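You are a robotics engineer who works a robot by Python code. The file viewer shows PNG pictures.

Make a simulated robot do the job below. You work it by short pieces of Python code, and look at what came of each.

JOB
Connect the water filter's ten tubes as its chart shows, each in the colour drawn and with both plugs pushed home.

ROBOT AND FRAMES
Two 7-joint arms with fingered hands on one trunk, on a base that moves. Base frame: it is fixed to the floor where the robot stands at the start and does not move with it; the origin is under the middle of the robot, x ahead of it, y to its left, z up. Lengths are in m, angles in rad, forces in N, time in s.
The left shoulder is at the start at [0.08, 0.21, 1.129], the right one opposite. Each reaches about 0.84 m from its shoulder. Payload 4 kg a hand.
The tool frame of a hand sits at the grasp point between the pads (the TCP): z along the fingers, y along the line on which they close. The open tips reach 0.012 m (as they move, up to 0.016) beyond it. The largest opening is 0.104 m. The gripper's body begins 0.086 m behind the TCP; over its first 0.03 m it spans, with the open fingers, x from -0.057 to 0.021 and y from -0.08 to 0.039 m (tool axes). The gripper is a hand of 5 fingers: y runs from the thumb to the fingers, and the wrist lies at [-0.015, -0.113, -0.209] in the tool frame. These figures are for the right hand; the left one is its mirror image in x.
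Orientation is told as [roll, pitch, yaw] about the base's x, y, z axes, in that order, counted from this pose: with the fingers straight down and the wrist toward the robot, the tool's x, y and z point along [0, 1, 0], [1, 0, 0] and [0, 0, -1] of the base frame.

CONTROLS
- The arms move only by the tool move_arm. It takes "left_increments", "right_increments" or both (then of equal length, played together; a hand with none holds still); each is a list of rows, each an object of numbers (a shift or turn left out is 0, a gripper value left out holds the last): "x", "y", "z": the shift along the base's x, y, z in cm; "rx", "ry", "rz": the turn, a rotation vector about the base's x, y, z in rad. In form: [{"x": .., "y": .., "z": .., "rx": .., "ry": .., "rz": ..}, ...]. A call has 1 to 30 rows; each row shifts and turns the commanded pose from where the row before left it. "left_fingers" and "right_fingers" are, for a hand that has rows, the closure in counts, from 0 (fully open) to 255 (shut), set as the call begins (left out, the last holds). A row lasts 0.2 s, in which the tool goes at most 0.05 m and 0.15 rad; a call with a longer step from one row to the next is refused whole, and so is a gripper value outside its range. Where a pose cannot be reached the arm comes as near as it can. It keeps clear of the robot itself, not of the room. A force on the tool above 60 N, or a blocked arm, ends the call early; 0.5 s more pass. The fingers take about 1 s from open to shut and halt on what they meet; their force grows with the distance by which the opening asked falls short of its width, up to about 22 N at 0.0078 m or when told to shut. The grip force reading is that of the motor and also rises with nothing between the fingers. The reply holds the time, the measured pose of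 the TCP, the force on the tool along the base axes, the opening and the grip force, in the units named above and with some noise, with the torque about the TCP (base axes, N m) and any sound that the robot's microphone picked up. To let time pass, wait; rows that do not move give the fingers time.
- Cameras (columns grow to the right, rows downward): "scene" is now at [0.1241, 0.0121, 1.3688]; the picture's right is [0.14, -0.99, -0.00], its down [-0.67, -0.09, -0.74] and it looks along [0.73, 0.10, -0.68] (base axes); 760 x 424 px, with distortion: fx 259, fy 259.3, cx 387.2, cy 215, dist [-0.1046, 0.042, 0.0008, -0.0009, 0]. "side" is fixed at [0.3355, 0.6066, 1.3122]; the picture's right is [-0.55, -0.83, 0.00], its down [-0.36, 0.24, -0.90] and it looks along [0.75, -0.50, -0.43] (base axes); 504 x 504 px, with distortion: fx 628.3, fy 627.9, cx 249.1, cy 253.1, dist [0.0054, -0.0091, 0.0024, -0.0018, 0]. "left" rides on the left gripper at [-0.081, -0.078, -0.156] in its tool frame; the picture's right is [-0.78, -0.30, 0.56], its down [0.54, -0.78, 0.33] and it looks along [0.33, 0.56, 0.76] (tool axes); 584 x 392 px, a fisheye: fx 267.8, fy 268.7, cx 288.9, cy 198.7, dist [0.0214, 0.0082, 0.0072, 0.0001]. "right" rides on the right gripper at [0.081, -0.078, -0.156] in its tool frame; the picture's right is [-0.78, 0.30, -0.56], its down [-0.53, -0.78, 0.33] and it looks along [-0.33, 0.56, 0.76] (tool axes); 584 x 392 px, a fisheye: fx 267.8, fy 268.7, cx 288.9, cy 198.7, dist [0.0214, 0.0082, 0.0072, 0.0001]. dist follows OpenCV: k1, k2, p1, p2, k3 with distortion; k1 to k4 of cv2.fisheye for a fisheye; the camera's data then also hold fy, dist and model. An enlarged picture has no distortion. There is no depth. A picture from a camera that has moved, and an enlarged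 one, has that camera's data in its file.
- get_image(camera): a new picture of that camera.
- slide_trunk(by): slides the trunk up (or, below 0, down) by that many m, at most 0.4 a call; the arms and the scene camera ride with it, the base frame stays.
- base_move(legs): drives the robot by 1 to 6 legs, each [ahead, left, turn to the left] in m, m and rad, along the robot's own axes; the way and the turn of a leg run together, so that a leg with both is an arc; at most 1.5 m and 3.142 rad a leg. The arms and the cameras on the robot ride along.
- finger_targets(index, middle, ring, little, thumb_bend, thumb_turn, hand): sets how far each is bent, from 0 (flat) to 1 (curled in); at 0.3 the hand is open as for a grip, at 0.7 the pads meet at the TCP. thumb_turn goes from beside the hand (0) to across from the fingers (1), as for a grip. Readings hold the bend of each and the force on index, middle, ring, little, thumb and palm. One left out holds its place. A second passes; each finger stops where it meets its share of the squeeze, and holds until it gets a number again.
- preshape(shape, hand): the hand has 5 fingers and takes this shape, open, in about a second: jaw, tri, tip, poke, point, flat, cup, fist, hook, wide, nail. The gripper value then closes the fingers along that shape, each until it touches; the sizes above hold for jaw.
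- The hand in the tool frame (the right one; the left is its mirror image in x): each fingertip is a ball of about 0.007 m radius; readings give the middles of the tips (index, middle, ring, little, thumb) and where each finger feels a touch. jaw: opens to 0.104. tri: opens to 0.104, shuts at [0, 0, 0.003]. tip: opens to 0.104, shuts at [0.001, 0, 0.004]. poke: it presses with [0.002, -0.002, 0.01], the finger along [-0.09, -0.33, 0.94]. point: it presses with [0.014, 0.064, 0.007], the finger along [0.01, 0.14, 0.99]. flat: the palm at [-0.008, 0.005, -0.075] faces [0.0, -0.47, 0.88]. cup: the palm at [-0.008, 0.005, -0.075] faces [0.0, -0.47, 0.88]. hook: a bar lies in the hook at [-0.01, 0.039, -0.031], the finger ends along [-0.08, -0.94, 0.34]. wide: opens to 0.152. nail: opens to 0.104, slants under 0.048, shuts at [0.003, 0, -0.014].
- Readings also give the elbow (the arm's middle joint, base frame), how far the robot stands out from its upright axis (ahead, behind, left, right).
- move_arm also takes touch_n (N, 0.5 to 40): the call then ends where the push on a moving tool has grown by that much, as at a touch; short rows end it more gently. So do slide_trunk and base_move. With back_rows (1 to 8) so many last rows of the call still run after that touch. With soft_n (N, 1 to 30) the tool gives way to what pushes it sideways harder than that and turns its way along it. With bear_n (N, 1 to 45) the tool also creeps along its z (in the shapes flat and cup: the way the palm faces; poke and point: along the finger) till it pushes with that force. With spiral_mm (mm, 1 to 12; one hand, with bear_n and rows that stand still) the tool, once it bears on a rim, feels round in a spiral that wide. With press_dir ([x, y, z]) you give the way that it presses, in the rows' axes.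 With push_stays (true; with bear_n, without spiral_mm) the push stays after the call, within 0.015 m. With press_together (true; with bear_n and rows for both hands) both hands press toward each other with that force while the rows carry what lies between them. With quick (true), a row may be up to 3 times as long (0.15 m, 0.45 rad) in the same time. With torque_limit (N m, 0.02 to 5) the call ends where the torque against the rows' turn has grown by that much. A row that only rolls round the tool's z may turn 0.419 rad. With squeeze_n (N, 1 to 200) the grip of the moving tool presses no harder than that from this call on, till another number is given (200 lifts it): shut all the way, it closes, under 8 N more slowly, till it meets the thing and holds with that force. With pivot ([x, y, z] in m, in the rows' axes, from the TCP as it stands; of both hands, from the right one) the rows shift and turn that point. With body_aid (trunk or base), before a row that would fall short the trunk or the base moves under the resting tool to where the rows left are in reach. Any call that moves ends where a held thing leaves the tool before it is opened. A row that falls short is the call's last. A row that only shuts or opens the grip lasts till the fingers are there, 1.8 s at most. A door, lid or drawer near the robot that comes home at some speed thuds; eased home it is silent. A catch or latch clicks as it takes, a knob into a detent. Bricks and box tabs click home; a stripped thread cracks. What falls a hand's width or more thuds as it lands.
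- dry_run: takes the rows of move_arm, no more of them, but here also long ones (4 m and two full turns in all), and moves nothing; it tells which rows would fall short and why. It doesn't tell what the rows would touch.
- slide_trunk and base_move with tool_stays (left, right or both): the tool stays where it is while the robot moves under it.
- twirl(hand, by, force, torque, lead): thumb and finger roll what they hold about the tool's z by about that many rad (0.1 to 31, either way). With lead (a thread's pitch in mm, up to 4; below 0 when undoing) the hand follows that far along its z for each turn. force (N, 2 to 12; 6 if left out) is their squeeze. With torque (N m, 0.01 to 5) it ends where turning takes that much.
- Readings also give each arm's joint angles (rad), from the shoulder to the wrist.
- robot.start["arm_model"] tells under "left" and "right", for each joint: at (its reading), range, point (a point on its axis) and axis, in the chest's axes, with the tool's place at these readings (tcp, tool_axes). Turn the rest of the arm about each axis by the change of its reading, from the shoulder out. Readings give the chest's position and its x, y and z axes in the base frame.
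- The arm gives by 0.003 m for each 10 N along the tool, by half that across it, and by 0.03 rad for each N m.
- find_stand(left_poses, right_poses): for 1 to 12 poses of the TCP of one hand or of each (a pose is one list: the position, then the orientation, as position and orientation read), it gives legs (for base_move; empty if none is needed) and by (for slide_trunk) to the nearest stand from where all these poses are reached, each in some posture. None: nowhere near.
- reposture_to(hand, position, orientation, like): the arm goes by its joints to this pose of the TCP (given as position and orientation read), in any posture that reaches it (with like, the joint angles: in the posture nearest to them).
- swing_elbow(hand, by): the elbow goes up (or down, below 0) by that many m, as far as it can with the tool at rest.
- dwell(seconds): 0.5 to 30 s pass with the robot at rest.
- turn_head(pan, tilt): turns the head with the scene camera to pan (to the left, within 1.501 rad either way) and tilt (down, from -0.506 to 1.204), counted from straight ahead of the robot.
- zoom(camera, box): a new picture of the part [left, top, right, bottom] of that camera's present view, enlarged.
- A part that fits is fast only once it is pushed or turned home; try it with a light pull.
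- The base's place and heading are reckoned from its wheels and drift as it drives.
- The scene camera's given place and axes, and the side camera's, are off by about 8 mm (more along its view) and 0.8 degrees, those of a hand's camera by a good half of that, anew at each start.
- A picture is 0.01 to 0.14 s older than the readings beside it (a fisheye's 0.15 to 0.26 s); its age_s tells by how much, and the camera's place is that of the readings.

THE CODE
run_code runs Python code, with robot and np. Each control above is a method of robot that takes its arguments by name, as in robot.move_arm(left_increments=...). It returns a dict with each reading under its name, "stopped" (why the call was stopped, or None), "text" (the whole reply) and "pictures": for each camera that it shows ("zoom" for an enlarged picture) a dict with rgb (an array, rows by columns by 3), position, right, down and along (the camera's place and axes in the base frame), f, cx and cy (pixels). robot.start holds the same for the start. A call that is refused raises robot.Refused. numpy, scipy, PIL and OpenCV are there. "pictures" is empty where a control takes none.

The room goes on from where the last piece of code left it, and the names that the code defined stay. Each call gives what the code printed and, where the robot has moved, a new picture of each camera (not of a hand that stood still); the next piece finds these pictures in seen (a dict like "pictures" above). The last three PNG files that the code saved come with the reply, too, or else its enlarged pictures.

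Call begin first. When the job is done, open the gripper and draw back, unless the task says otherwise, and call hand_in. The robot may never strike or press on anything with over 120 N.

Request:
begin()

```text
The code runs in /workdir/runs/start0.
time_s: 0.0
left_position: [0.5106, 0.1876, 1.0106]
left_orientation: [0.001, 0.0, 0.0]
left_wrist_force: [-0.2, 0.3, 0.4]
left_torque: [0.02, 0.01, 0.0]
left_finger_gap: 0.1037
left_grip_force: 0.1
left_shape: jaw
left_bend: [0.3, 0.3, 0.3, 0.3, 0.3, 0.97]
left_finger forces: [0.0, 0.0, 0.1, 0.0, 0.1, 0.0]
left_fingertips: [[-0.0057, 0.058, 0.0034], [0.011, 0.0588, 0.0045], [0.0286, 0.0605, 0.0001], [0.0435, 0.0569, -0.0191], [0.0, -0.0596, 0.0007]]
left_joint angles: [-0.506, 1.056, 0.59, 1.854, -0.567, -2.014, -0.452]
left_elbow: [0.2965, 0.0772, 0.9694]
right_position: [0.5327, -0.2564, 0.9867]
right_orientation: [0.001, 0.003, -0.001]
right_wrist_force: [0.8, -0.4, -1.0]
right_torque: [0.0, 0.03, -0.01]
right_finger_gap: 0.1034
right_grip_force: 0.0
right_shape: jaw
right_bend: [0.3, 0.3, 0.3, 0.3, 0.3, 0.97]
right_finger forces: [0.0, 0.0, 0.0, 0.1, 0.0, 0.0]
right_fingertips: [[0.0051, 0.0577, 0.0028], [-0.0107, 0.0594, 0.0035], [-0.0276, 0.0594, -0.0002], [-0.0428, 0.0564, -0.0188], [-0.0001, -0.0596, 0.0027]]
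right_joint angles: [0.154, 0.885, 0.033, 1.77, 0.094, -2.014, -0.115]
right_elbow: [0.2996, -0.2435, 0.9237]
trunk travel left (down, up): [-0.504, 0.336]
robot x, y, heading: [0.0013, 0.0017, -0.002]
stands out: [0.609, 0.27, 0.297, 0.319]
chest position: [0.0032, 0.0001, 1.1295]
chest axes: [[1.0, 0.0, -0.0029], [0.0, 1.0, 0.0005], [0.0029, -0.0005, 1.0]]
head pan, tilt: [0.141, 0.742]
at 0 s; pictures: scene, right, left, side
```

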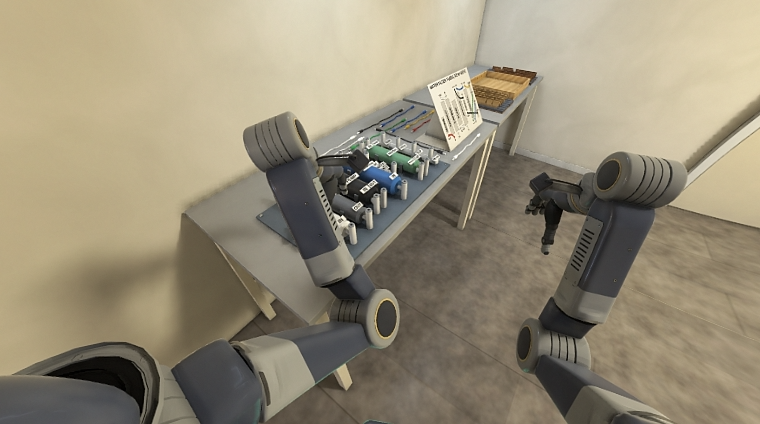

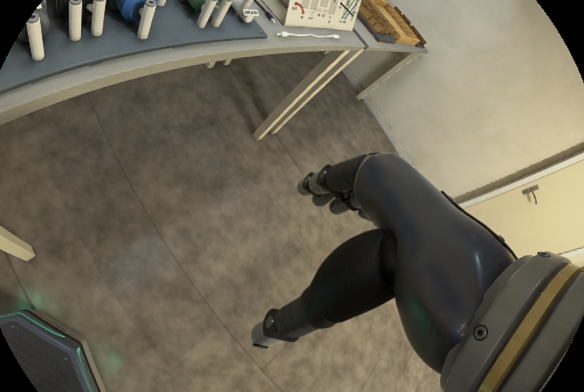

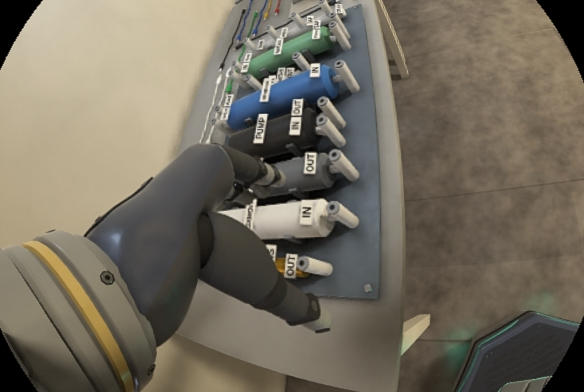

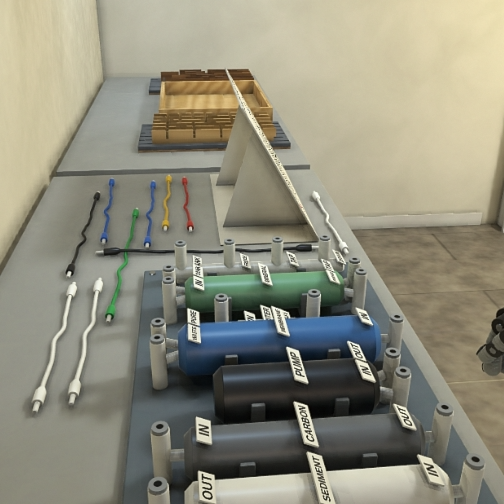

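```python
import numpy as np, cv2, json
from PIL import Image
print(robot.start.keys())
for k,v in robot.start['pictures'].items():
    print(k,{a:b for a,b in v.items() if a!='rgb'})
r=robot.zoom(camera='scene',box=[420,55,500,165])
print(r['text'])
r=robot.zoom(camera='scene',box=[300,90,480,250])
r=robot.zoom(camera='side',box=[20,150,360,350])
```

```text
dict_keys(['stopped', 'text', 'time_s', 'left_position', 'left_orientation', 'left_wrist_force', 'left_torque', 'left_finger_gap', 'left_grip_force', 'left_shape', 'left_bend', 'left_finger forces', 'left_fingertips', 'left_joint angles', 'left_elbow', 'right_position', 'right_orientation', 'right_wrist_force', 'right_torque', 'right_finger_gap', 'right_grip_force', 'right_shape', 'right_bend', 'right_finger forces', 'right_fingertips', 'right_joint angles', 'right_elbow', 'trunk travel left (down, up)', 'robot x, y, heading', 'stands out', 'chest position', 'chest axes', 'head pan, tilt', 'pictures', 'arm_model'])
scene {'position': array([0.1241, 0.0121, 1.3688]), 'right': array([ 1.404e-01, -9.901e-01, -9.000e-04]), 'down': array([-0.6709, -0.0945, -0.7355]), 'along': array([ 0.7281,  0.1039, -0.6776]), 'f': 259.0, 'cx': 387.2, 'cy': 215.0, 'fy': 259.3, 'dist': array([-0.1046,  0.042 ,  0.0008, -0.0009,  0.    ]), 'model': 'radial', 'age_s': 0.053}
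right {'position': array([ 0.4547, -0.1773,  1.1434]), 'right': array([ 0.2956, -0.7764,  0.5565]), 'down': array([-0.7765, -0.5347, -0.3335]), 'along': array([ 0.5565, -0.3336, -0.7609]), 'f': 267.8, 'cx': 288.9, 'cy': 198.7, 'fy': 268.7, 'dist': array([0.0214, 0.0082, 0.0072, 0.0001]), 'model': 'fisheye', 'age_s': 0.162}
left {'position': array([0.4343, 0.1056, 1.1673]), 'right': array([-0.2974, -0.7764, -0.5556]), 'down': array([-0.7769,  0.5351, -0.3318]), 'along': array([ 0.5549,  0.3329, -0.7623]), 'f': 267.8, 'cx': 288.9, 'cy': 198.7, 'fy': 268.7, 'dist': array([0.0214, 0.0082, 0.0072, 0.0001]), 'model': 'fisheye', 'age_s': 0.194}
side {'position': array([0.3355, 0.6066, 1.3122]), 'right': array([-0.553 , -0.8332,  0.    ]), 'down': array([-0.3623,  0.2404, -0.9005]), 'along': array([ 0.7503, -0.498 , -0.4348]), 'f': 628.3, 'cx': 249.1, 'cy': 253.1, 'fy': 627.9, 'dist': array([ 0.0054, -0.0091,  0.0024, -0.0018,  0.    ]), 'model': 'radial', 'age_s': 0.106}
3.56 times; it has an f, cx and cy of its own
at 0 s; pictures: 002_zoom.png, 003_zoom.png, 004_zoom.png
```

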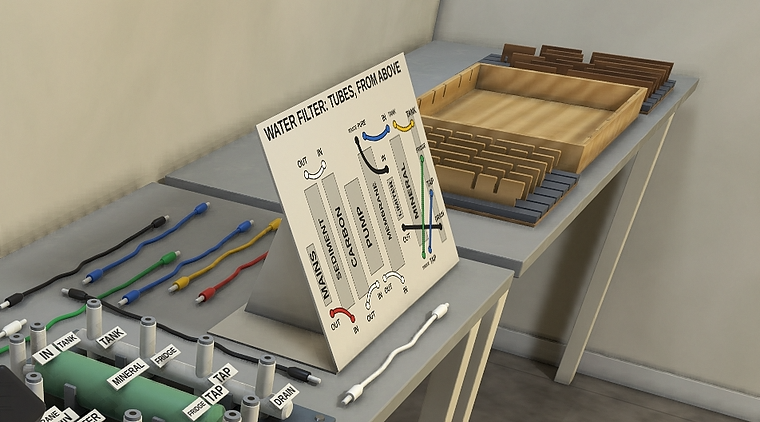

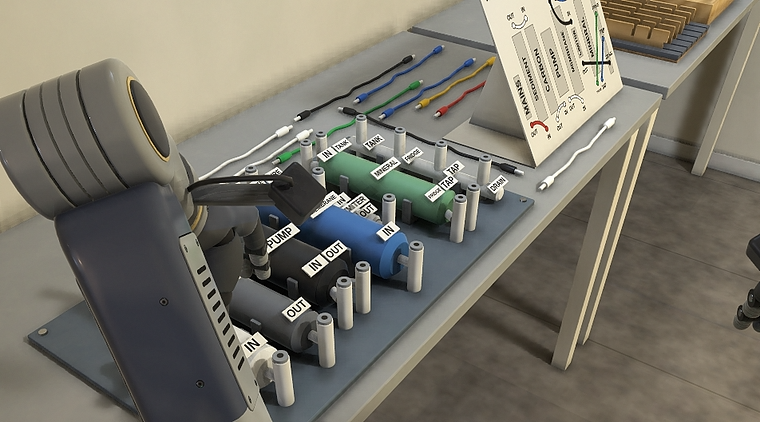

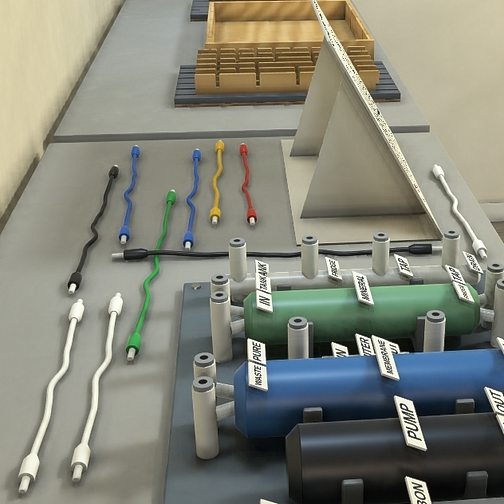

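```python
def ray(c,u,v):
    K=np.array([[c['f'],0,c['cx']],[0,c.get('fy',c['f']),c['cy']],[0,0,1.]])
    p=np.array([[[u,v]]],float)
    if 'dist' in c and c['dist'] is not None:
        if c.get('model')=='fisheye':
            q=cv2.fisheye.undistortPoints(p,K,np.array(c['dist'],float)[:4])[0,0]
        else:
            q=cv2.undistortPoints(p,K,np.array(c['dist'],float))[0,0]
    else:
        q=np.array([(u-c['cx'])/c['f'],(v-c['cy'])/c.get('fy',c['f'])])
    d=q[0]*np.array(c['right'])+q[1]*np.array(c['down'])+np.array(c['along'])
    return np.array(c['position'],float),d/np.linalg.norm(d)
def onz(c,u,v,z):
    o,d=ray(c,u,v); return o+d*(z-o[2])/d[2]
def tri(obs):
    A=np.zeros((3,3));b=np.zeros(3);rs=[]
    for c,u,v in obs:
        o,d=ray(c,u,v);M=np.eye(3)-np.outer(d,d);A+=M;b+=M@o;rs.append((o,M))
    p=np.linalg.solve(A,b)
    return p,[round(float(np.linalg.norm(M@(p-o))),4) for o,M in rs]
def proj(c,P):
    P=np.atleast_2d(np.array(P,float))-np.array(c['position'])
    Q=np.stack([P@np.array(c['right']),P@np.array(c['down']),P@np.array(c['along'])],1)
    K=np.array([[c['f'],0,c['cx']],[0,c.get('fy',c['f']),c['cy']],[0,0,1.]])
    if 'dist' in c and c['dist'] is not None:
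        if c.get('model')=='fisheye':
            return cv2.fisheye.projectPoints(Q.reshape(-1,1,3),np.zeros(3),np.zeros(3),K,np.array(c['dist'],float)[:4])[0].reshape(-1,2)
        return cv2.projectPoints(Q,np.zeros(3),np.zeros(3),K,np.array(c['dist'],float))[0].reshape(-1,2)
    return np.stack([K[0,0]*Q[:,0]/Q[:,2]+K[0,2],K[1,1]*Q[:,1]/Q[:,2]+K[1,2]],1)
np.set_printoptions(precision=4,suppress=True,linewidth=160)
z1=robot.zoom(camera='scene',box=[300,90,480,250])['pictures']['zoom']
z2=robot.zoom(camera='side',box=[20,150,360,350])['pictures']['zoom']
print({a:b for a,b in z1.items() if a!='rgb'})
# tank socket top, black tube end, 
print(tri([(z1,362,119),(z2,237,241)]))
print(tri([(z1,484,157),(z2,452,234)]))
print(tri([(z1,415,57),(z2,115,168)]))
print(tri([(z1,614,121),(z2,435,168)]))
print(tri([(z1,540,188),(z2,484,258)]))
S=robot.start['pictures']['scene']
for uv in [(497,124),(318,322),(182,213),(404,100)]:
    print(uv,onz(S,*uv,0.8))
print(json.dumps(robot.start['arm_model'],default=lambda o:np.array(o).tolist()))
```

```text
{'position': array([0.1241, 0.0121, 1.3688]), 'right': array([ 0.1404, -0.9901, -0.0009]), 'down': array([-0.6709, -0.0945, -0.7355]), 'along': array([ 0.7281,  0.1039, -0.6776]), 'f': 661.2, 'cx': 371.8, 'cy': 330.8, 'age_s': 0.053}
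(array([1.1842, 0.1795, 0.8736]), [0.0025, 0.0025])
(array([ 1.0613, -0.0275,  0.8796]), [0.0001, 0.0001])
(array([1.6912, 0.1329, 0.7947]), [0.0018, 0.0018])
(array([ 1.4013, -0.2823,  0.7989]), [0.0021, 0.0021])
(array([ 1.1118, -0.1265,  0.8036]), [0.001, 0.001])
(497, 124) [ 1.5515 -0.396   0.8   ]
(318, 322) [0.3583 0.2047 0.8   ]
(182, 213) [0.6474 0.8016 0.8   ]
(404, 100) [1.8443 0.1458 0.8   ]
{"left": {"at": [-0.50702, 1.05645, 0.58975, 1.85441, -0.56706, -2.01411, -0.45187], "range": [[-1.8675, 1.8675], [-1.15192, 2.16421], [-2.56563, 2.56563], [0.03491, 2.56563], [-2.86234, 2.86234], [-2.00713, 2.00713], [-3.00197, 3.00197]], "point": [[0.0765, 0.2106, 0.0702], [0.0767, 0.2105, 0.0002], [0.1453, 0.1725, -0.0438], [0.293, 0.0779, -0.1612], [0.312, 0.1223, -0.0758], [0.391, 0.2028, 0.0941], [0.4333, 0.2028, 0.0384]], "axis": [[-0.0029, 0.0005, 1.0], [-0.4856, -0.8742, -0.001], [-0.7625, 0.4229, 0.4896], [-0.1657, -0.8592, 0.4841], [-0.3871, -0.3948, -0.8332], [0.3474, -0.8995, 0.2648], [-0.6055, 0.0004, 0.7959]], "slides": [false, false, false, false, false, false, false], "tcp": [0.5054, 0.1877, -0.1145], "tool_axes": [[0.0, 1.0, -0.0005], [1.0, 0.0, 0.0046], [0.0046, -0.0005, -1.0]]}, "right": {"at": [0.15411, 0.88558, 0.03351, 1.76976, 0.09425, -2.01481, -0.11467], "range": [[-1.8675, 1.8675], [-1.15192, 2.16421], [-2.56563, 2.56563], [0.03491, 2.56563], [-2.86234, 2.86234], [-2.00713, 2.00713], [-3.00197, 3.00197]], "point": [[0.0765, -0.2094, 0.0704], [0.0767, -0.2095, 0.0004], [0.1457, -0.2202, -0.0563], [0.2944, -0.2426, -0.2043], [0.3205, -0.2497, -0.11], [0.4131, -0.2709, 0.0705], [0.4555, -0.2709, 0.0148]], "axis": [[0.0029, -0.0005, -1.0], [-0.1535, -0.9881, 0.0], [0.7669, -0.1192, -0.6306], [-0.1744, -0.9843, -0.026], [0.4539, -0.1038, 0.885], [-0.0913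, -0.9934, -0.0697], [0.6055, 0.0002, -0.7958]], "slides": [false, false, false, false, false, false, false], "tcp": [0.5276, -0.2559, -0.1382], "tool_axes": [[0.0002, 1.0, 0.0004], [1.0, -0.0002, 0.0046], [0.0046, 0.0004, -1.0]]}}
at 0 s; pictures: 005_zoom.png, 006_zoom.png
```

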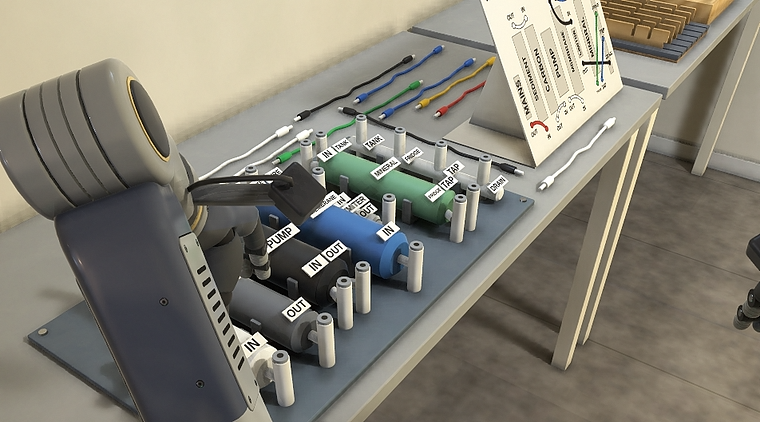

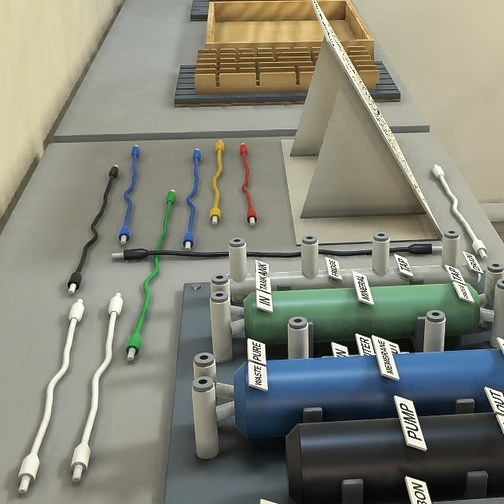

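```python
def brief(r,keys=None):
    ks=keys or ['time_s','stopped','left_position','left_orientation','left_wrist_force','right_position','right_orientation','right_wrist_force','robot x, y, heading','stands out','chest position']
    for k in ks:
        if k in r: print(' ',k,r[k])
r=robot.slide_trunk(by=0.18); brief(r)
r=robot.base_move(legs=[[-0.05,-0.1,0],[0,0,1.105],[0,-0.58,0]]); brief(r)
r=robot.turn_head(pan=0,tilt=0.85)
print(r['text'])
```

```text
time_s 2.8
  stopped None
  left_position [0.5106, 0.1876, 1.1906]
  left_orientation [0.001, 0.001, 0.0]
  left_wrist_force [0.0, -0.6, -0.2]
  right_position [0.5335, -0.2567, 1.1659]
  right_orientation [0.001, 0.005, -0.001]
  right_wrist_force [-0.1, 0.1, -0.2]
  robot x, y, heading [0.0013, 0.0017, -0.002]
  stands out [0.61, 0.27, 0.297, 0.319]
  chest position [0.004, 0.001, 1.3068]
  time_s 10.3
  stopped None
  left_position [0.531, 0.179, 1.1907]
  left_orientation [0.003, 0.002, 1.111]
  left_wrist_force [0.3, 0.3, -0.2]
  right_position [0.9396, 0.0028, 1.1668]
  right_orientation [0.003, 0.001, 1.113]
  right_wrist_force [0.4, 0.7, -0.1]
  robot x, y, heading [0.4698, -0.3618, 1.111]
  stands out [0.61, 0.27, 0.296, 0.321]
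  chest position [0.4747, -0.3594, 1.3097]
time_s: 11.3
left_position: [0.5307, 0.1805, 1.1918]
left_orientation: [0.003, 0.002, 1.111]
left_wrist_force: [-0.2, -0.3, -0.2]
left_torque: [0.04, 0.02, 0.01]
left_finger_gap: 0.1037
left_grip_force: 0.0
left_shape: jaw
left_bend: [0.3, 0.3, 0.3, 0.3, 0.3, 0.97]
left_finger forces: [0.0, 0.0, 0.0, 0.0, 0.1, 0.0]
left_fingertips: [[-0.0057, 0.058, 0.0034], [0.011, 0.0588, 0.0045], [0.0286, 0.0605, 0.0001], [0.0435, 0.0569, -0.0191], [0.0, -0.0596, 0.0007]]
left_joint angles: [-0.506, 1.058, 0.59, 1.854, -0.569, -2.016, -0.454]
left_elbow: [0.534, -0.0622, 1.1473]
right_position: [0.9386, 0.0031, 1.1671]
right_orientation: [0.003, 0.001, 1.113]
right_wrist_force: [-0.3, -0.3, -0.3]
right_torque: [0.0, 0.03, 0.0]
right_finger_gap: 0.1034
right_grip_force: 0.1
right_shape: jaw
right_bend: [0.3, 0.3, 0.3, 0.3, 0.3, 0.97]
right_finger forces: [0.0, 0.0, 0.1, 0.0, 0.0, 0.0]
right_fingertips: [[0.0051, 0.0577, 0.0028], [-0.0107, 0.0594, 0.0035], [-0.0276, 0.0594, -0.0002], [-0.0428, 0.0564, -0.0188], [-0.0001, -0.0596, 0.0027]]
right_joint angles: [0.157, 0.887, 0.031, 1.77, 0.098, -2.018, -0.112]
right_elbow: [0.8204, -0.2029, 1.1011]
trunk travel left (down, up): [-0.683, 0.157]
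robot x, y, heading: [0.4698, -0.3618, 1.111]
stands out: [0.61, 0.27, 0.297, 0.32]
chest position: [0.4739, -0.3592, 1.3081]
chest axes: [[0.4424, 0.8968, -0.0029], [-0.8968, 0.4424, 0.0005], [0.0017, 0.0024, 1.0]]
head pan, tilt: [0.0, 0.85]
at 11 s; pictures: scene, right, left, side
```

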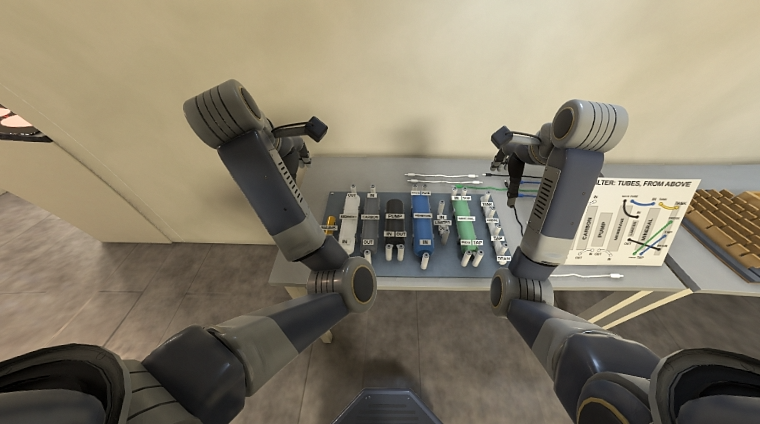

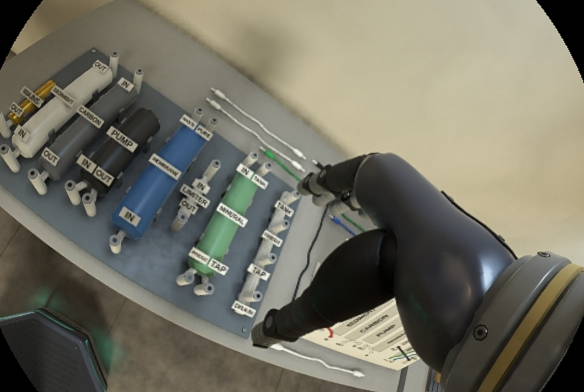

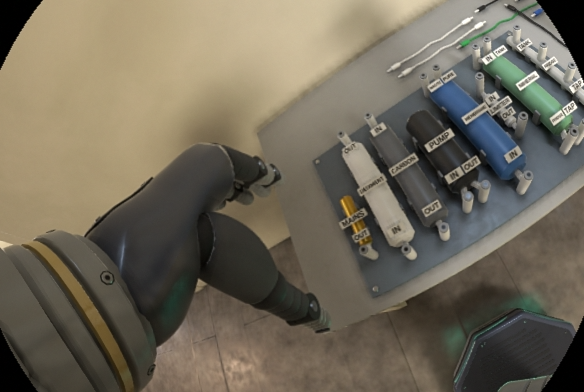

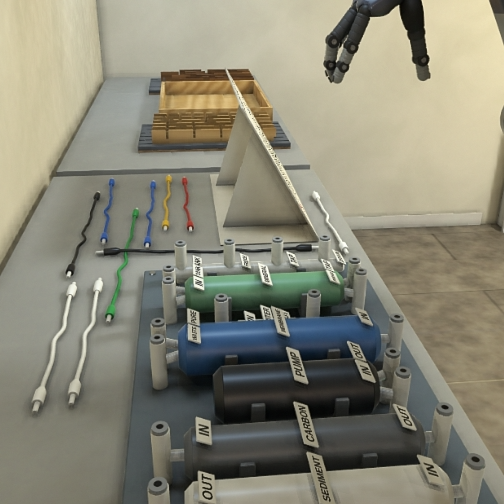

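```python
PA={}
PA['s0']=seen['scene'];PA['r0']=seen['right'];PA['l0']=seen['left'];PA['side']=seen['side']
def Z(cam,box,name=None):
    p=robot.zoom(camera=cam,box=[int(b) for b in box])['pictures']['zoom']
    if name: PA[name]=p
    return p
Z('scene',[310,165,530,285],'s0a')
Z('scene',[310,175,430,280],'s0b')
Z('scene',[400,170,520,275],'s0c')
```

```text
at 11 s; pictures: 011_zoom.png, 012_zoom.png, 013_zoom.png
```

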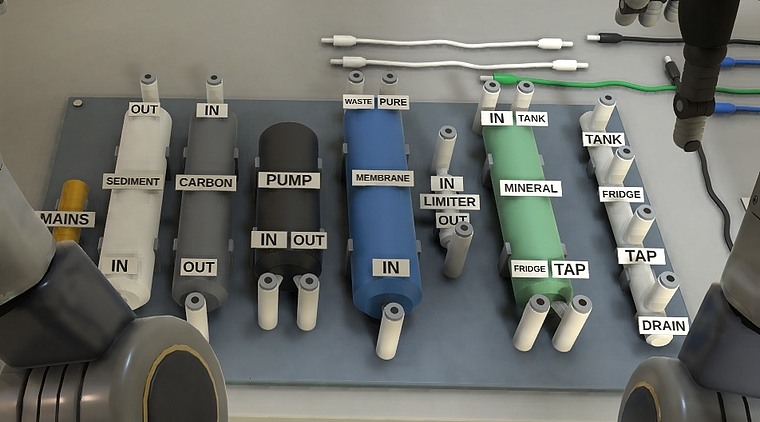

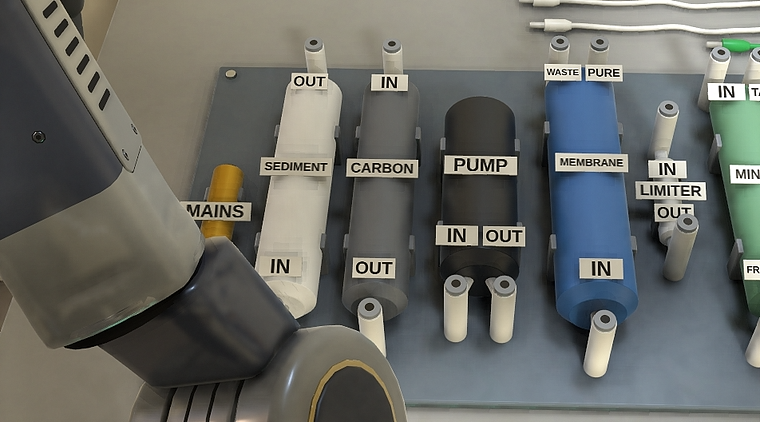

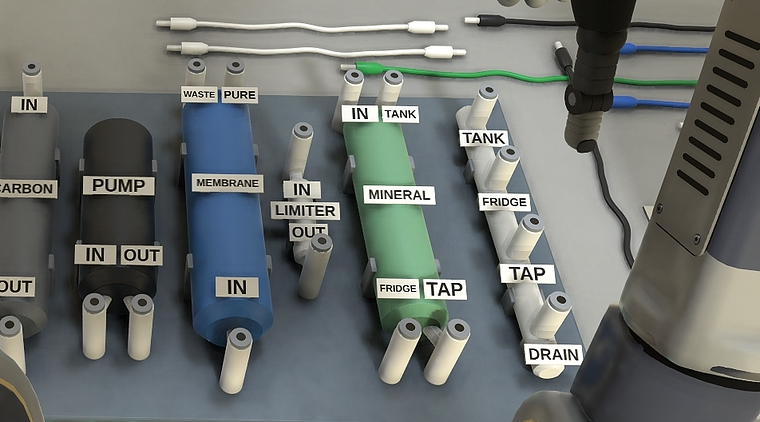

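```python
r=robot.base_move(legs=[[0,-0.7,0]]); brief(r)
```

```text
time_s 15.5
  stopped None
  left_position [1.1484, -0.1224, 1.1922]
  left_orientation [0.0, 0.001, 1.115]
  left_wrist_force [-0.4, 0.4, 0.9]
  right_position [1.5557, -0.298, 1.1677]
  right_orientation [0.001, 0.003, 1.114]
  right_wrist_force [-0.2, -0.4, -0.6]
  robot x, y, heading [1.0934, -0.6634, 1.114]
  stands out [0.61, 0.27, 0.299, 0.318]
  chest position [1.0922, -0.6602, 1.3079]
at 15 s; pictures: scene, right, left, side
```

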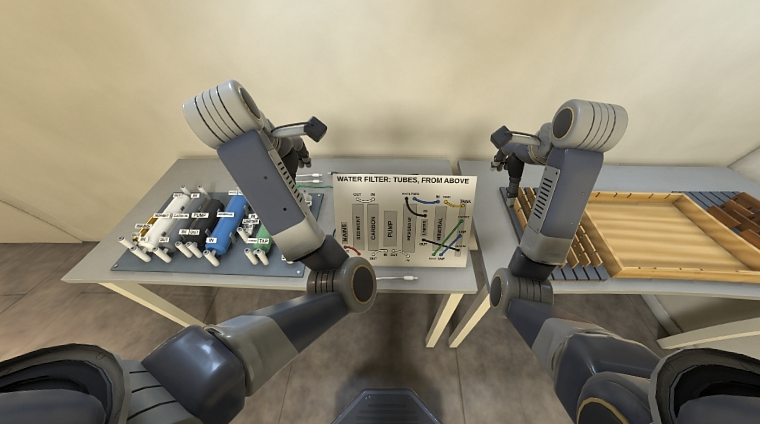

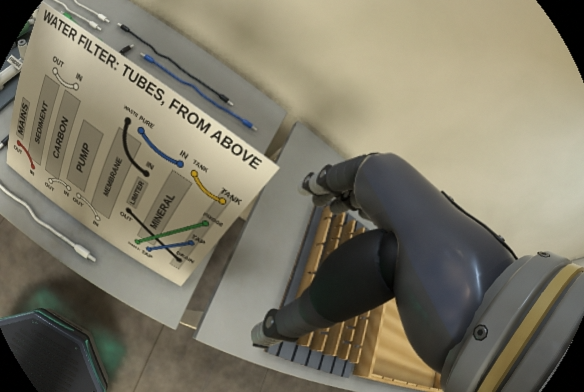

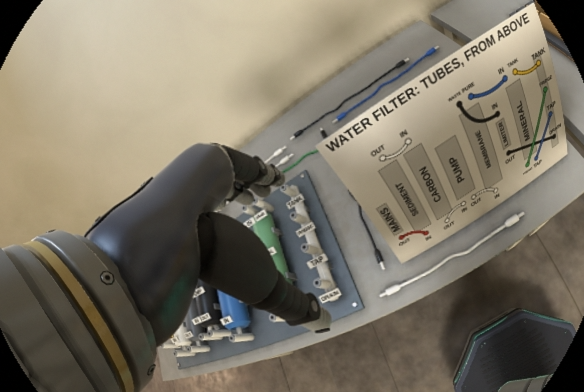

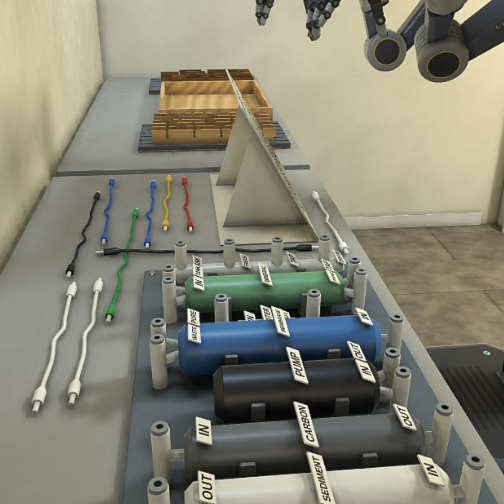

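```python
PA['s1']=seen['scene'];PA['r1']=seen['right'];PA['l1']=seen['left']
Z('scene',[325,168,485,272],'chart')
Z('left',[330,10,580,270],'chartl')
Z('side',[20,160,220,420],'sidet')
```

```text
at 15 s; pictures: 016_zoom.png, 017_zoom.png, 018_zoom.png
```

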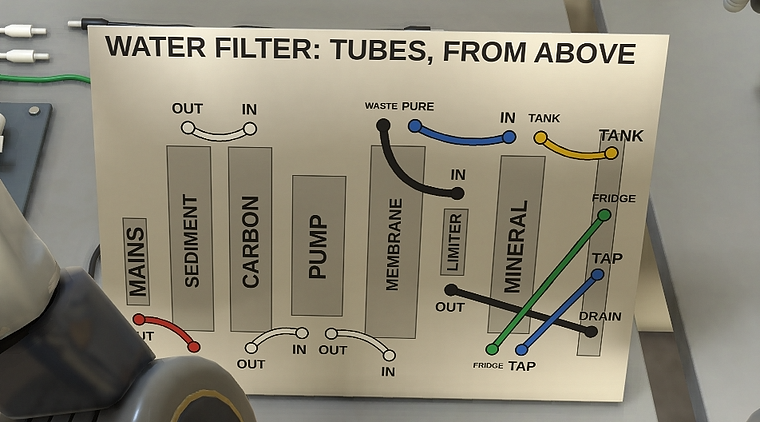

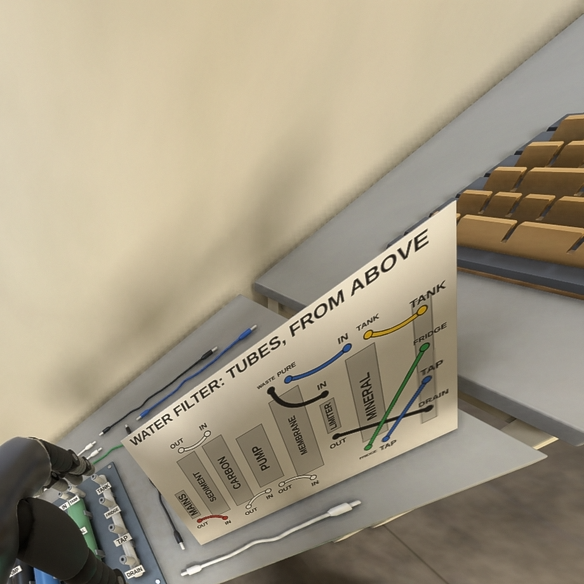

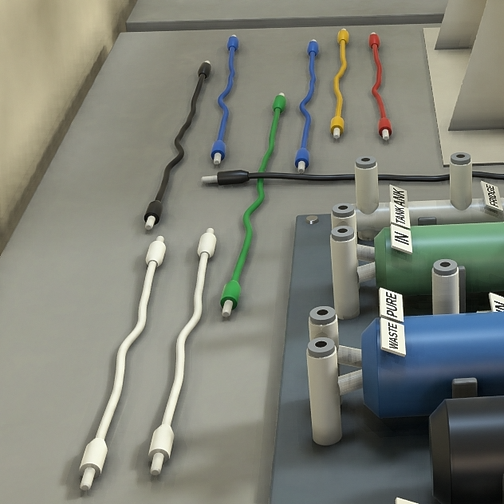

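```python
TH=1.11
from scipy.spatial.transform import Rotation as Rot
def Rz(a): return Rot.from_rotvec([0,0,a]).as_matrix()
def toT(p): return Rz(-TH)@np.array(p,float)
def toB(p): return Rz(TH)@np.array(p,float)
sd=z2
socks={'sedO':((148,79),None),'carI':((214,80),None),'memW':((356,76),(204,383)),'memP':((389,77),(203,359)),'minI':((491,87),(220,297)),'minK':((525,88),(220,280)),'TANK':((606,99),(237,241)),'FRIDGE':((625,151),(310,239)),'TAP':((646,211),(381,236)),'DRAIN':((670,277),(452,234)),'limI':((447,133),(297,323)),'limO':((464,230),(435,315)),'minF':((539,302),(492,285)),'minT':((582,303),(494,268)),'memI':((394,311),None),'pumO':((310,281),None),'pumI':((268,281),None),'carO':((195,300),None)}
for k,(a,b) in socks.items():
    if b:
        p,e=tri([(PA['s0a'],*a),(sd,*b)]); print(k,toT(p),e,toT(onz(PA['s0a'],*a,0.877)))
    else: print(k,toT(onz(PA['s0a'],*a,0.877)))
st=PA['sidet']
tubes={'w1':((85,489),(160,237)),'w2':((156,473),(211,229)),'k1':((149,227),(208,61)),'g':((225,316),(282,94)),'b1':((217,166),(235,35)),'b2':((302,170),(314,39)),'y':((337,139),(344,29)),'r':((386,139),(374,32))}
for k,(a,b) in tubes.items():
    A=toT(onz(st,*a,0.797));B=toT(onz(st,*b,0.797));print(k,A,B,np.linalg.norm(A-B))
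A=toT(onz(sd,112,255,0.80));B=toT(onz(sd,443,249,0.797));print('k2',A,B,np.linalg.norm(A-B))
A=toT(onz(sd,485,259,0.797));B=toT(onz(sd,435,166,0.797));print('w3',A,B,np.linalg.norm(A-B))
for uv in [(281,140),(293,243),(437,238)]: print('stand',toT(onz(sd,*uv,0.79)))
SD=PA['side']
print('chart top L',toT(tri([(PA['chart'],89,26),(SD,242,108)])[0]))
print('chart top R',toT(tri([(PA['chart'],669,35),(SD,227,70)])[0]))
print('chart bot R',toT(onz(PA['chart'],623,401,0.79)))
print('robot',toT([1.0934,-0.6634,0]),toT([0.4698,-0.3618,0]))
for uv in [(52,173),(51,185),(0,280)]: print('back edge',toT(onz(SD,*uv,0.79)))
for uv in [(62,279),(477,290),(180,160),(447,161)]: print('table',toT(onz(PA['s1'],*uv,0.79)))
```

```text
sedO [ 0.7265 -0.4538  0.877 ]
carI [ 0.725  -0.5278  0.877 ]
memW [ 0.7224 -0.6856  0.8852] [0.0003, 0.0003] [ 0.7319 -0.687   0.877 ]
memP [ 0.7229 -0.7227  0.8845] [0.0006, 0.0006] [ 0.7303 -0.724   0.877 ]
minI [ 0.7071 -0.8333  0.8847] [0.0009, 0.0009] [ 0.7141 -0.8356  0.877 ]
minK [ 0.7066 -0.8707  0.8839] [0.001, 0.001] [ 0.7126 -0.873   0.877 ]
TANK [ 0.6869 -0.9538  0.8872] [0.0017, 0.0017] [ 0.6952 -0.9582  0.877 ]
FRIDGE [ 0.6085 -0.9523  0.8871] [0.0001, 0.0001] [ 0.6178 -0.958   0.877 ]
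TAP [ 0.5302 -0.9513  0.8868] [0.0, 0.0] [ 0.5381 -0.9568  0.877 ]
DRAIN [ 0.4519 -0.9495  0.887 ] [0.0016, 0.0016] [ 0.4605 -0.9565  0.877 ]
limI [ 0.6374 -0.7755  0.8839] [0.0007, 0.0007] [ 0.6433 -0.7771  0.877 ]
limO [ 0.5086 -0.7736  0.8847] [0.0002, 0.0002] [ 0.5144 -0.7757  0.877 ]
minF [ 0.4351 -0.8324  0.8788] [0.0031, 0.0031] [ 0.4332 -0.8308  0.877 ]
minT [ 0.4269 -0.8655  0.8841] [0.0008, 0.0008] [ 0.4322 -0.8691  0.877 ]
memI [ 0.4235 -0.6998  0.877 ]
pumO [ 0.4554 -0.6262  0.877 ]
pumI [ 0.4553 -0.5878  0.877 ]
carO [ 0.4347 -0.5221  0.877 ]
w1 [ 0.878  -0.6737  0.797 ] [ 0.8724 -1.0132  0.797 ] 0.33959584066590964
w2 [ 0.835  -0.6841  0.797 ] [ 0.8287 -1.023   0.797 ] 0.3389264181119596
k1 [ 0.8845 -1.0338  0.797 ] [ 0.8701 -1.4677  0.797 ] 0.43406702485987303
g [ 0.8051 -0.8726  0.797 ] [ 0.7767 -1.3463  0.797 ] 0.4746019572034227
b1 [ 0.8344 -1.1583  0.797 ] [ 0.8441 -1.5622  0.797 ] 0.40404090188562897
b2 [ 0.7501 -1.1383  0.797 ] [ 0.7426 -1.5337  0.797 ] 0.39546016562998826
y [ 0.7152 -1.2105  0.797 ] [ 0.704  -1.5688  0.797 ] 0.35849400162931294
r [ 0.6643 -1.2041  0.797 ] [ 0.6654 -1.5518  0.797 ] 0.34766678798082457
k2 [ 0.8454 -1.1245  0.8   ] [ 0.423  -1.0957  0.797 ] 0.4233769953037897
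w3 [ 0.3769 -1.0601  0.797 ] [ 0.3662 -1.4005  0.797 ] 0.34054649952243027
stand [ 0.5995 -1.5804  0.79  ]
stand [ 0.613  -1.1534  0.79  ]
stand [ 0.4196 -1.1451  0.79  ]
chart top L [ 0.5701 -1.117   1.0671]
chart top R [ 0.5595 -1.5214  1.0663]
chart bot R [ 0.4351 -1.5304  0.79  ]
robot [-0.108  -1.2743  0.    ] [-0.1152 -0.5817  0.    ]
back edge [ 1.005  -1.6436  0.79  ]
back edge [ 0.9931 -1.5487  0.79  ]
back edge [ 1.004  -1.0516  0.79  ]
table [ 0.3802 -0.203   0.79  ]
table [ 0.3544 -1.5514  0.79  ]
table [ 1.026  -0.2255  0.79  ]
table [ 1.0038 -1.553   0.79  ]
at 15 s; pictures: none, as the robot has not moved
```

```python
import time,datetime
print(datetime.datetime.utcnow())
r=robot.base_move(legs=[[0,0.62,0]]); brief(r)
for sh in ['tri','nail','tip']:
    r=robot.preshape(shape=sh,hand='right')
    print(sh,r['right_bend'],r['right_fingertips'],r['right_finger_gap'])
    for c in [128,190,220,255]:
        r=robot.move_arm(right_increments=[{}],right_fingers=c)
        print('  ',c,r['right_bend'],r['right_fingertips'],r['right_finger_gap'],r['right_grip_force'])
    if sh!='tip': r=robot.move_arm(right_increments=[{}],right_fingers=0)
r=robot.move_arm(right_increments=[{}],right_fingers=215)
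print(r['text'])
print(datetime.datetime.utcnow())
```

```text
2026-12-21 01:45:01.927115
  time_s 19.5
  stopped None
  left_position [0.5974, 0.1496, 1.19]
  left_orientation [0.0, 0.003, 1.125]
  left_wrist_force [-1.0, 0.4, 0.2]
  right_position [1.0061, -0.022, 1.1674]
  right_orientation [0.002, 0.0, 1.125]
  right_wrist_force [-0.4, -0.5, 0.2]
  robot x, y, heading [0.5435, -0.3942, 1.128]
  stands out [0.61, 0.27, 0.298, 0.319]
  chest position [0.5475, -0.3894, 1.3081]
tri [0.31, 0.3, 0.92, 0.92, 0.3, 0.97] [[0.0078, 0.0574, 0.0031], [-0.0095, 0.0589, 0.0031], [-0.0252, -0.0079, -0.0506], [-0.0361, -0.0085, -0.0562], [-0.0001, -0.0596, 0.0027]] 0.1023
   128 [0.5, 0.5, 0.95, 0.96, 0.5, 1.0] [[0.0093, 0.0323, 0.0039], [-0.009, 0.032, 0.0044], [-0.0249, -0.0074, -0.0556], [-0.0358, -0.0079, -0.0617], [0.0009, -0.0337, 0.003]] 0.0513 0.0
   190 [0.6, 0.6, 0.95, 0.96, 0.6, 1.0] [[0.0092, 0.0201, 0.0046], [-0.0084, 0.0215, 0.0036], [-0.0242, -0.0072, -0.0548], [-0.0356, -0.009, -0.0626], [0.0002, -0.0215, 0.0042]] 0.0261 0.1
   220 [0.64, 0.64, 0.95, 0.96, 0.65, 1.0] [[0.0087, 0.0135, 0.0046], [-0.0089, 0.0154, 0.0035], [-0.0255, -0.0062, -0.0548], [-0.0371, -0.0085, -0.0612], [-0.0001, -0.0145, 0.003]] 0.0134 0.1
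   255 [0.71, 0.71, 0.98, 0.99, 0.7, 1.0] [[0.0099, -0.0029, 0.0014], [-0.0089, 0.0034, 0.0036], [-0.0254, -0.0072, -0.059], [-0.0365, -0.0075, -0.0661], [-0.0009, -0.0022, 0.0028]] 0.0 22.1
nail [0.32, 0.9, 0.95, 0.96, 0.35, 0.97] [[-0.0002, 0.0576, 0.0019], [-0.0094, -0.0029, -0.0424], [-0.0253, -0.0072, -0.0545], [-0.0359, -0.0092, -0.0621], [-0.0001, -0.0592, 0.0009]] 0.0898
   128 [0.6, 0.94, 0.96, 0.97, 0.38, 1.0] [[0.001, 0.0299, -0.011], [-0.0088, -0.004, -0.0483], [-0.0248, -0.0064, -0.057], [-0.0362, -0.0074, -0.0643], [0.0005, -0.0312, -0.0112]] 0.0525 0.1
   190 [0.71, 0.93, 0.95, 0.96, 0.5, 1.0] [[0.0021, 0.0213, -0.0144], [-0.0091, -0.0037, -0.0473], [-0.0248, -0.0068, -0.055], [-0.0362, -0.0079, -0.0623], [0.0019, -0.0211, -0.0147]] 0.0264 0.1
   220 [0.73, 0.93, 0.95, 0.96, 0.5, 1.0] [[0.0025, 0.0141, -0.0141], [-0.0091, -0.0037, -0.0473], [-0.0248, -0.0068, -0.055], [-0.0369, -0.0081, -0.061], [0.0034, -0.0149, -0.015]] 0.0147 0.1
   255 [0.77, 0.94, 0.96, 0.98, 0.51, 1.0] [[0.0036, 0.0038, -0.0132], [-0.0093, -0.0035, -0.0489], [-0.0255, -0.0071, -0.0568], [-0.0354, -0.008, -0.0639], [0.0027, -0.0074, -0.0149]] 0.0001 22.2
tip [0.3, 0.93, 0.95, 0.96, 0.34, 0.98] [[-0.0005, 0.0584, 0.0018], [-0.0087, -0.0033, -0.0464], [-0.0247, -0.0071, -0.0552], [-0.0366, -0.008, -0.0621], [-0.0001, -0.0588, 0.0022]] 0.0979
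   128 [0.5, 0.93, 0.95, 0.96, 0.53, 1.0] [[-0.0004, 0.0328, 0.0039], [-0.0087, -0.0033, -0.0464], [-0.0247, -0.0071, -0.0552], [-0.0366, -0.008, -0.0621], [0.0003, -0.0328, 0.0028]] 0.05 0.0
   190 [0.59, 0.93, 0.95, 0.96, 0.62, 1.0] [[0.0001, 0.0198, 0.0042], [-0.0087, -0.0033, -0.0464], [-0.0247, -0.0071, -0.0552], [-0.0371, -0.0077, -0.0618], [0.0005, -0.0207, 0.0028]] 0.0251 0.0
   220 [0.64, 0.93, 0.95, 0.96, 0.64, 1.0] [[0.0007, 0.0146, 0.0039], [-0.0086, -0.004, -0.047], [-0.0247, -0.0071, -0.0552], [-0.0362, -0.0082, -0.0614], [-0.0003, -0.0149, 0.0027]] 0.0147 0.1
   255 [0.7, 0.96, 0.98, 0.99, 0.7, 1.0] [[0.002, 0.0038, 0.0038], [-0.0088, -0.0024, -0.0527], [-0.0247, -0.0073, -0.0601], [-0.0355, -0.0068, -0.0658], [-0.0035, -0.0037, 0.0019]] 0.0 21.9
time_s: 52.8
left_position: [0.5976, 0.1484, 1.1908]
left_orientation: [0.001, 0.003, 1.125]
left_wrist_force: [0.4, -1.1, -0.2]
left_mean force: [-0.12, 0.1, 0.09]
left_torque: [0.0, 0.0, 0.0]
left_finger_gap: 0.1037
left_grip_force: 0.1
left_shape: jaw
left_bend: [0.3, 0.3, 0.3, 0.3, 0.3, 0.97]
left_finger forces: [0.0, 0.1, 0.0, 0.0, 0.0, 0.1]
left_fingertips: [[-0.0057, 0.058, 0.0034], [0.011, 0.0588, 0.0045], [0.0286, 0.0605, 0.0001], [0.0435, 0.0569, -0.0191], [0.0, -0.0596, 0.0007]]
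left_joint angles: [-0.506, 1.058, 0.59, 1.854, -0.569, -2.016, -0.454]
left_elbow: [0.6034, -0.092, 1.1473]
right_position: [1.0063, -0.021, 1.1656]
right_orientation: [0.002, 0.0, 1.123]
right_wrist_force: [-0.2, 0.7, 0.9]
right_mean force: [-0.18, 0.42, -0.3]
right_torque: [0.01, 0.0, 0.01]
right_finger_gap: 0.0164
right_grip_force: 0.1
right_shape: tip
right_bend: [0.64, 0.93, 0.95, 0.96, 0.64, 1.0]
right_finger forces: [0.1, 0.0, 0.0, 0.1, 0.0, 0.0]
right_fingertips: [[0.0005, 0.0142, 0.004], [-0.0089, -0.004, -0.0469], [-0.0254, -0.0067, -0.0562], [-0.0377, -0.0077, -0.0617], [-0.0007, -0.0158, 0.0029]]
right_joint angles: [0.157, 0.887, 0.031, 1.77, 0.098, -2.018, -0.112]
right_elbow: [0.8945, -0.2289, 1.1027]
right joints allow a turn about the tool's z of: [2.618, -2.269]
trunk travel left (down, up): [-0.683, 0.157]
robot x, y, heading: [0.5434, -0.3942, 1.128]
stands out: [0.588, 0.27, 0.297, 0.32]
chest position: [0.5484, -0.39, 1.3079]
chest axes: [[0.4311, 0.9023, -0.0029], [-0.9023, 0.4311, 0.0005], [0.0017, 0.0024, 1.0]]
head pan, tilt: [0.0, 0.852]
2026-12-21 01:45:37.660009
at 53 s; pictures: scene, right, left, side
```

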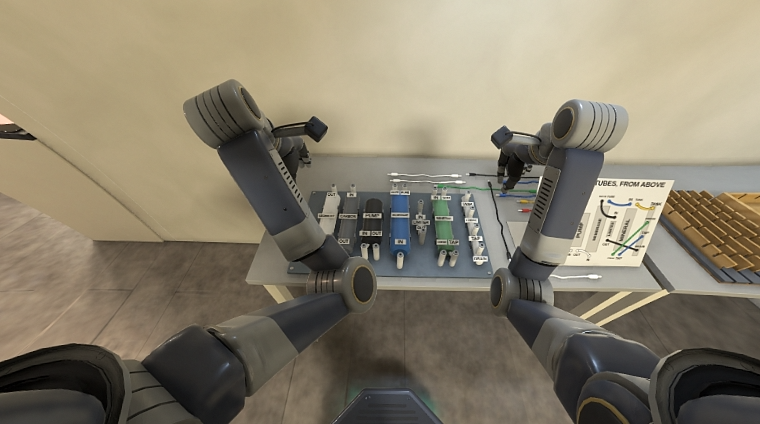

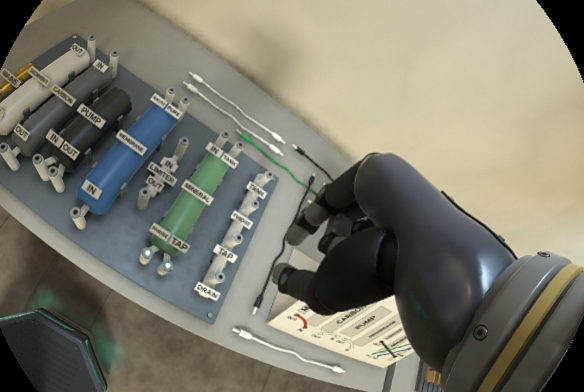

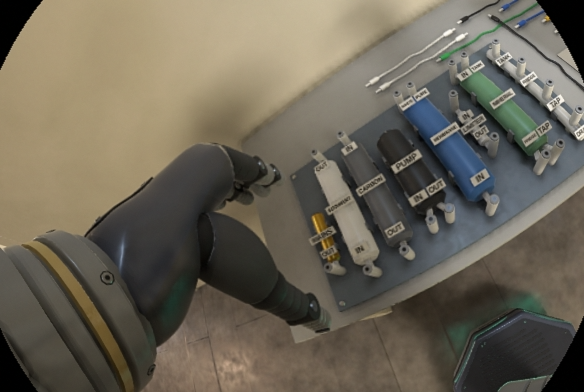

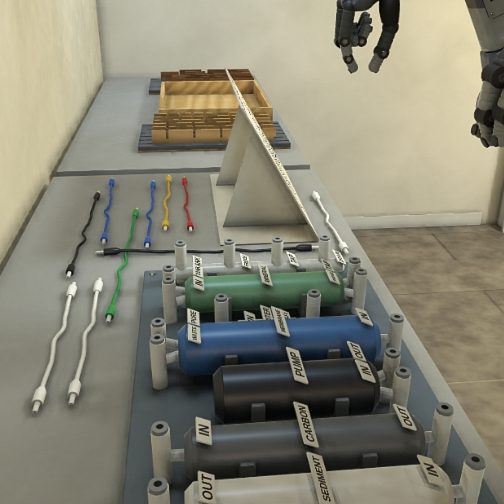

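```python
PA['s2']=seen['scene'];PA['r2']=seen['right'];PA['l2']=seen['left']
Z('side',[320,0,420,100])
Z('right',[240,180,360,300])
Z('side',[20,360,104,444],'plugside')
```

```text
at 53 s; pictures: 039_zoom.png, 040_zoom.png, 041_zoom.png
```

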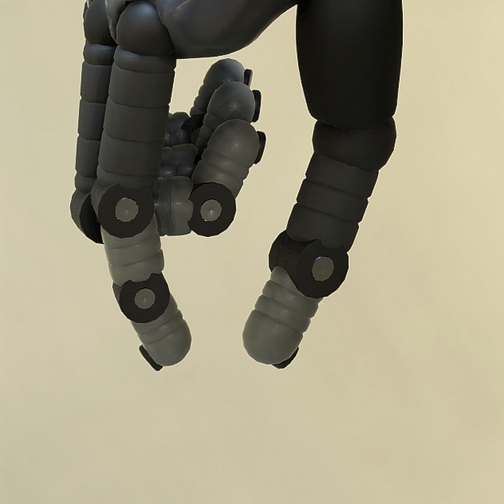

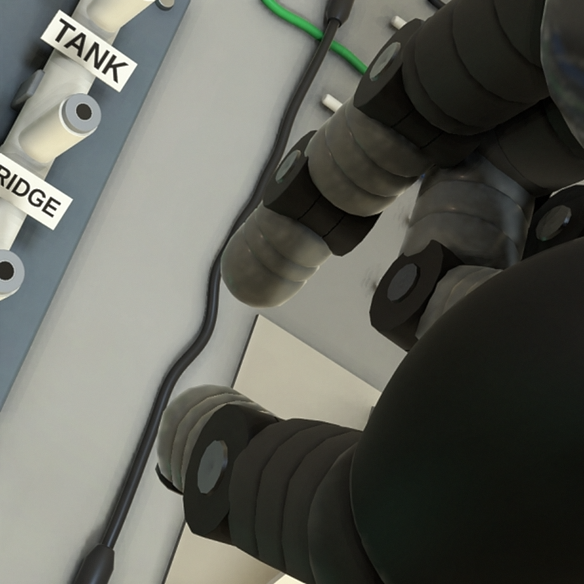

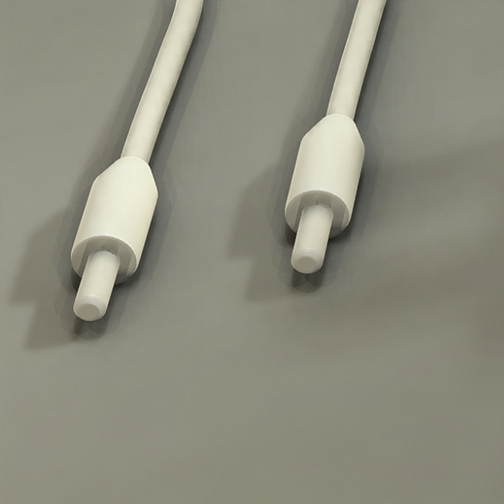

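```python
r=robot.preshape(shape='tip',hand='left')
r=robot.move_arm(left_increments=[{}],left_fingers=200)
r=robot.turn_head(pan=0,tilt=1.2)
AM=robot.start['arm_model']
class Arm:
    def __init__(s,h):
        m=AM[h]; s.q0=np.array(m['at']);s.rng=np.array(m['range']);s.P=np.array(m['point']);s.A=np.array(m['axis']);s.A/=np.linalg.norm(s.A,axis=1)[:,None]
        s.tcp=np.array(m['tcp']);R=np.array(m['tool_axes']).T;U,_,V=np.linalg.svd(R);s.R=U@V
    def fk(s,q):
        R=np.eye(3);t=np.zeros(3);pts=[];axs=[];Ts=[]
        for i in range(7):
            pts.append(R@s.P[i]+t);axs.append(R@s.A[i])
            a=s.A[i];th=q[i]-s.q0[i];K=np.array([[0,-a[2],a[1]],[a[2],0,-a[0]],[-a[1],a[0],0]])
            Ri=np.eye(3)+np.sin(th)*K+(1-np.cos(th))*K@K
            t=t+R@(s.P[i]-Ri@s.P[i]);R=R@Ri;Ts.append((R,t))
        return R@s.tcp+t,R@s.R,np.array(pts),np.array(axs),Ts
ARM={h:Arm(h) for h in ['left','right']}
for h in ARM:
    print(h,ARM[h].fk(np.zeros(7))[:4])
print(r['pictures'].keys(), {a:b for a,b in r['pictures']['scene'].items() if a!='rgb'})
```

```text
left (array([ 0.0438,  0.1952, -0.8352]), array([[-0.0001,  0.8003, -0.5996],
       [ 1.    , -0.0001, -0.0004],
       [-0.0004, -0.5996, -0.8003]]), array([[ 0.0765,  0.2106,  0.0702],
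       [ 0.0767,  0.2105,  0.0002],
       [ 0.077 ,  0.2105, -0.0897],
       [ 0.0576,  0.2105, -0.2999],
       [ 0.0779,  0.2104, -0.3959],
       [ 0.0784,  0.2103, -0.5998],
       [ 0.0785,  0.2103, -0.6697]]), array([[-0.0029,  0.0005,  1.    ],
       [-0.    , -1.    ,  0.0005],
       [-0.0028,  0.0004,  1.    ],
       [ 0.    , -1.    ,  0.0004],
       [-0.0027,  0.0004,  1.    ],
       [ 0.    , -1.    ,  0.0004],
       [-0.0028,  0.0004,  1.    ]]))
right (array([ 0.0438, -0.195 , -0.8351]), array([[ 0.0001,  0.8003, -0.5995],
       [ 1.    , -0.0004, -0.0003],
       [-0.0005, -0.5995, -0.8003]]), array([[ 0.0765, -0.2094,  0.0704],
       [ 0.0767, -0.2095,  0.0004],
       [ 0.077 , -0.2095, -0.0895],
       [ 0.0575, -0.2096, -0.2996],
       [ 0.0778, -0.2096, -0.3956],
       [ 0.0784, -0.2098, -0.5996],
       [ 0.0786, -0.2098, -0.6696]]), array([[ 0.0029, -0.0005, -1.    ],
       [-0.    , -1.    ,  0.0005],
       [ 0.0028, -0.0005, -1.    ],
       [-0.0001, -1.    ,  0.0005],
       [ 0.0028, -0.0005, -1.    ],
       [-0.0002, -1.    ,  0.0005],
       [ 0.0029, -0.0005, -1.    ]]))
Traceback (most recent call last):
  File "code10", line 21, in <module>
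    print(r['pictures'].keys(), {a:b for a,b in r['pictures']['scene'].items() if a!='rgb'})
                                                ~~~~~~~~~~~~~^^^^^^^^^
KeyError: 'scene'
at 58 s; pictures: scene, left, side
```

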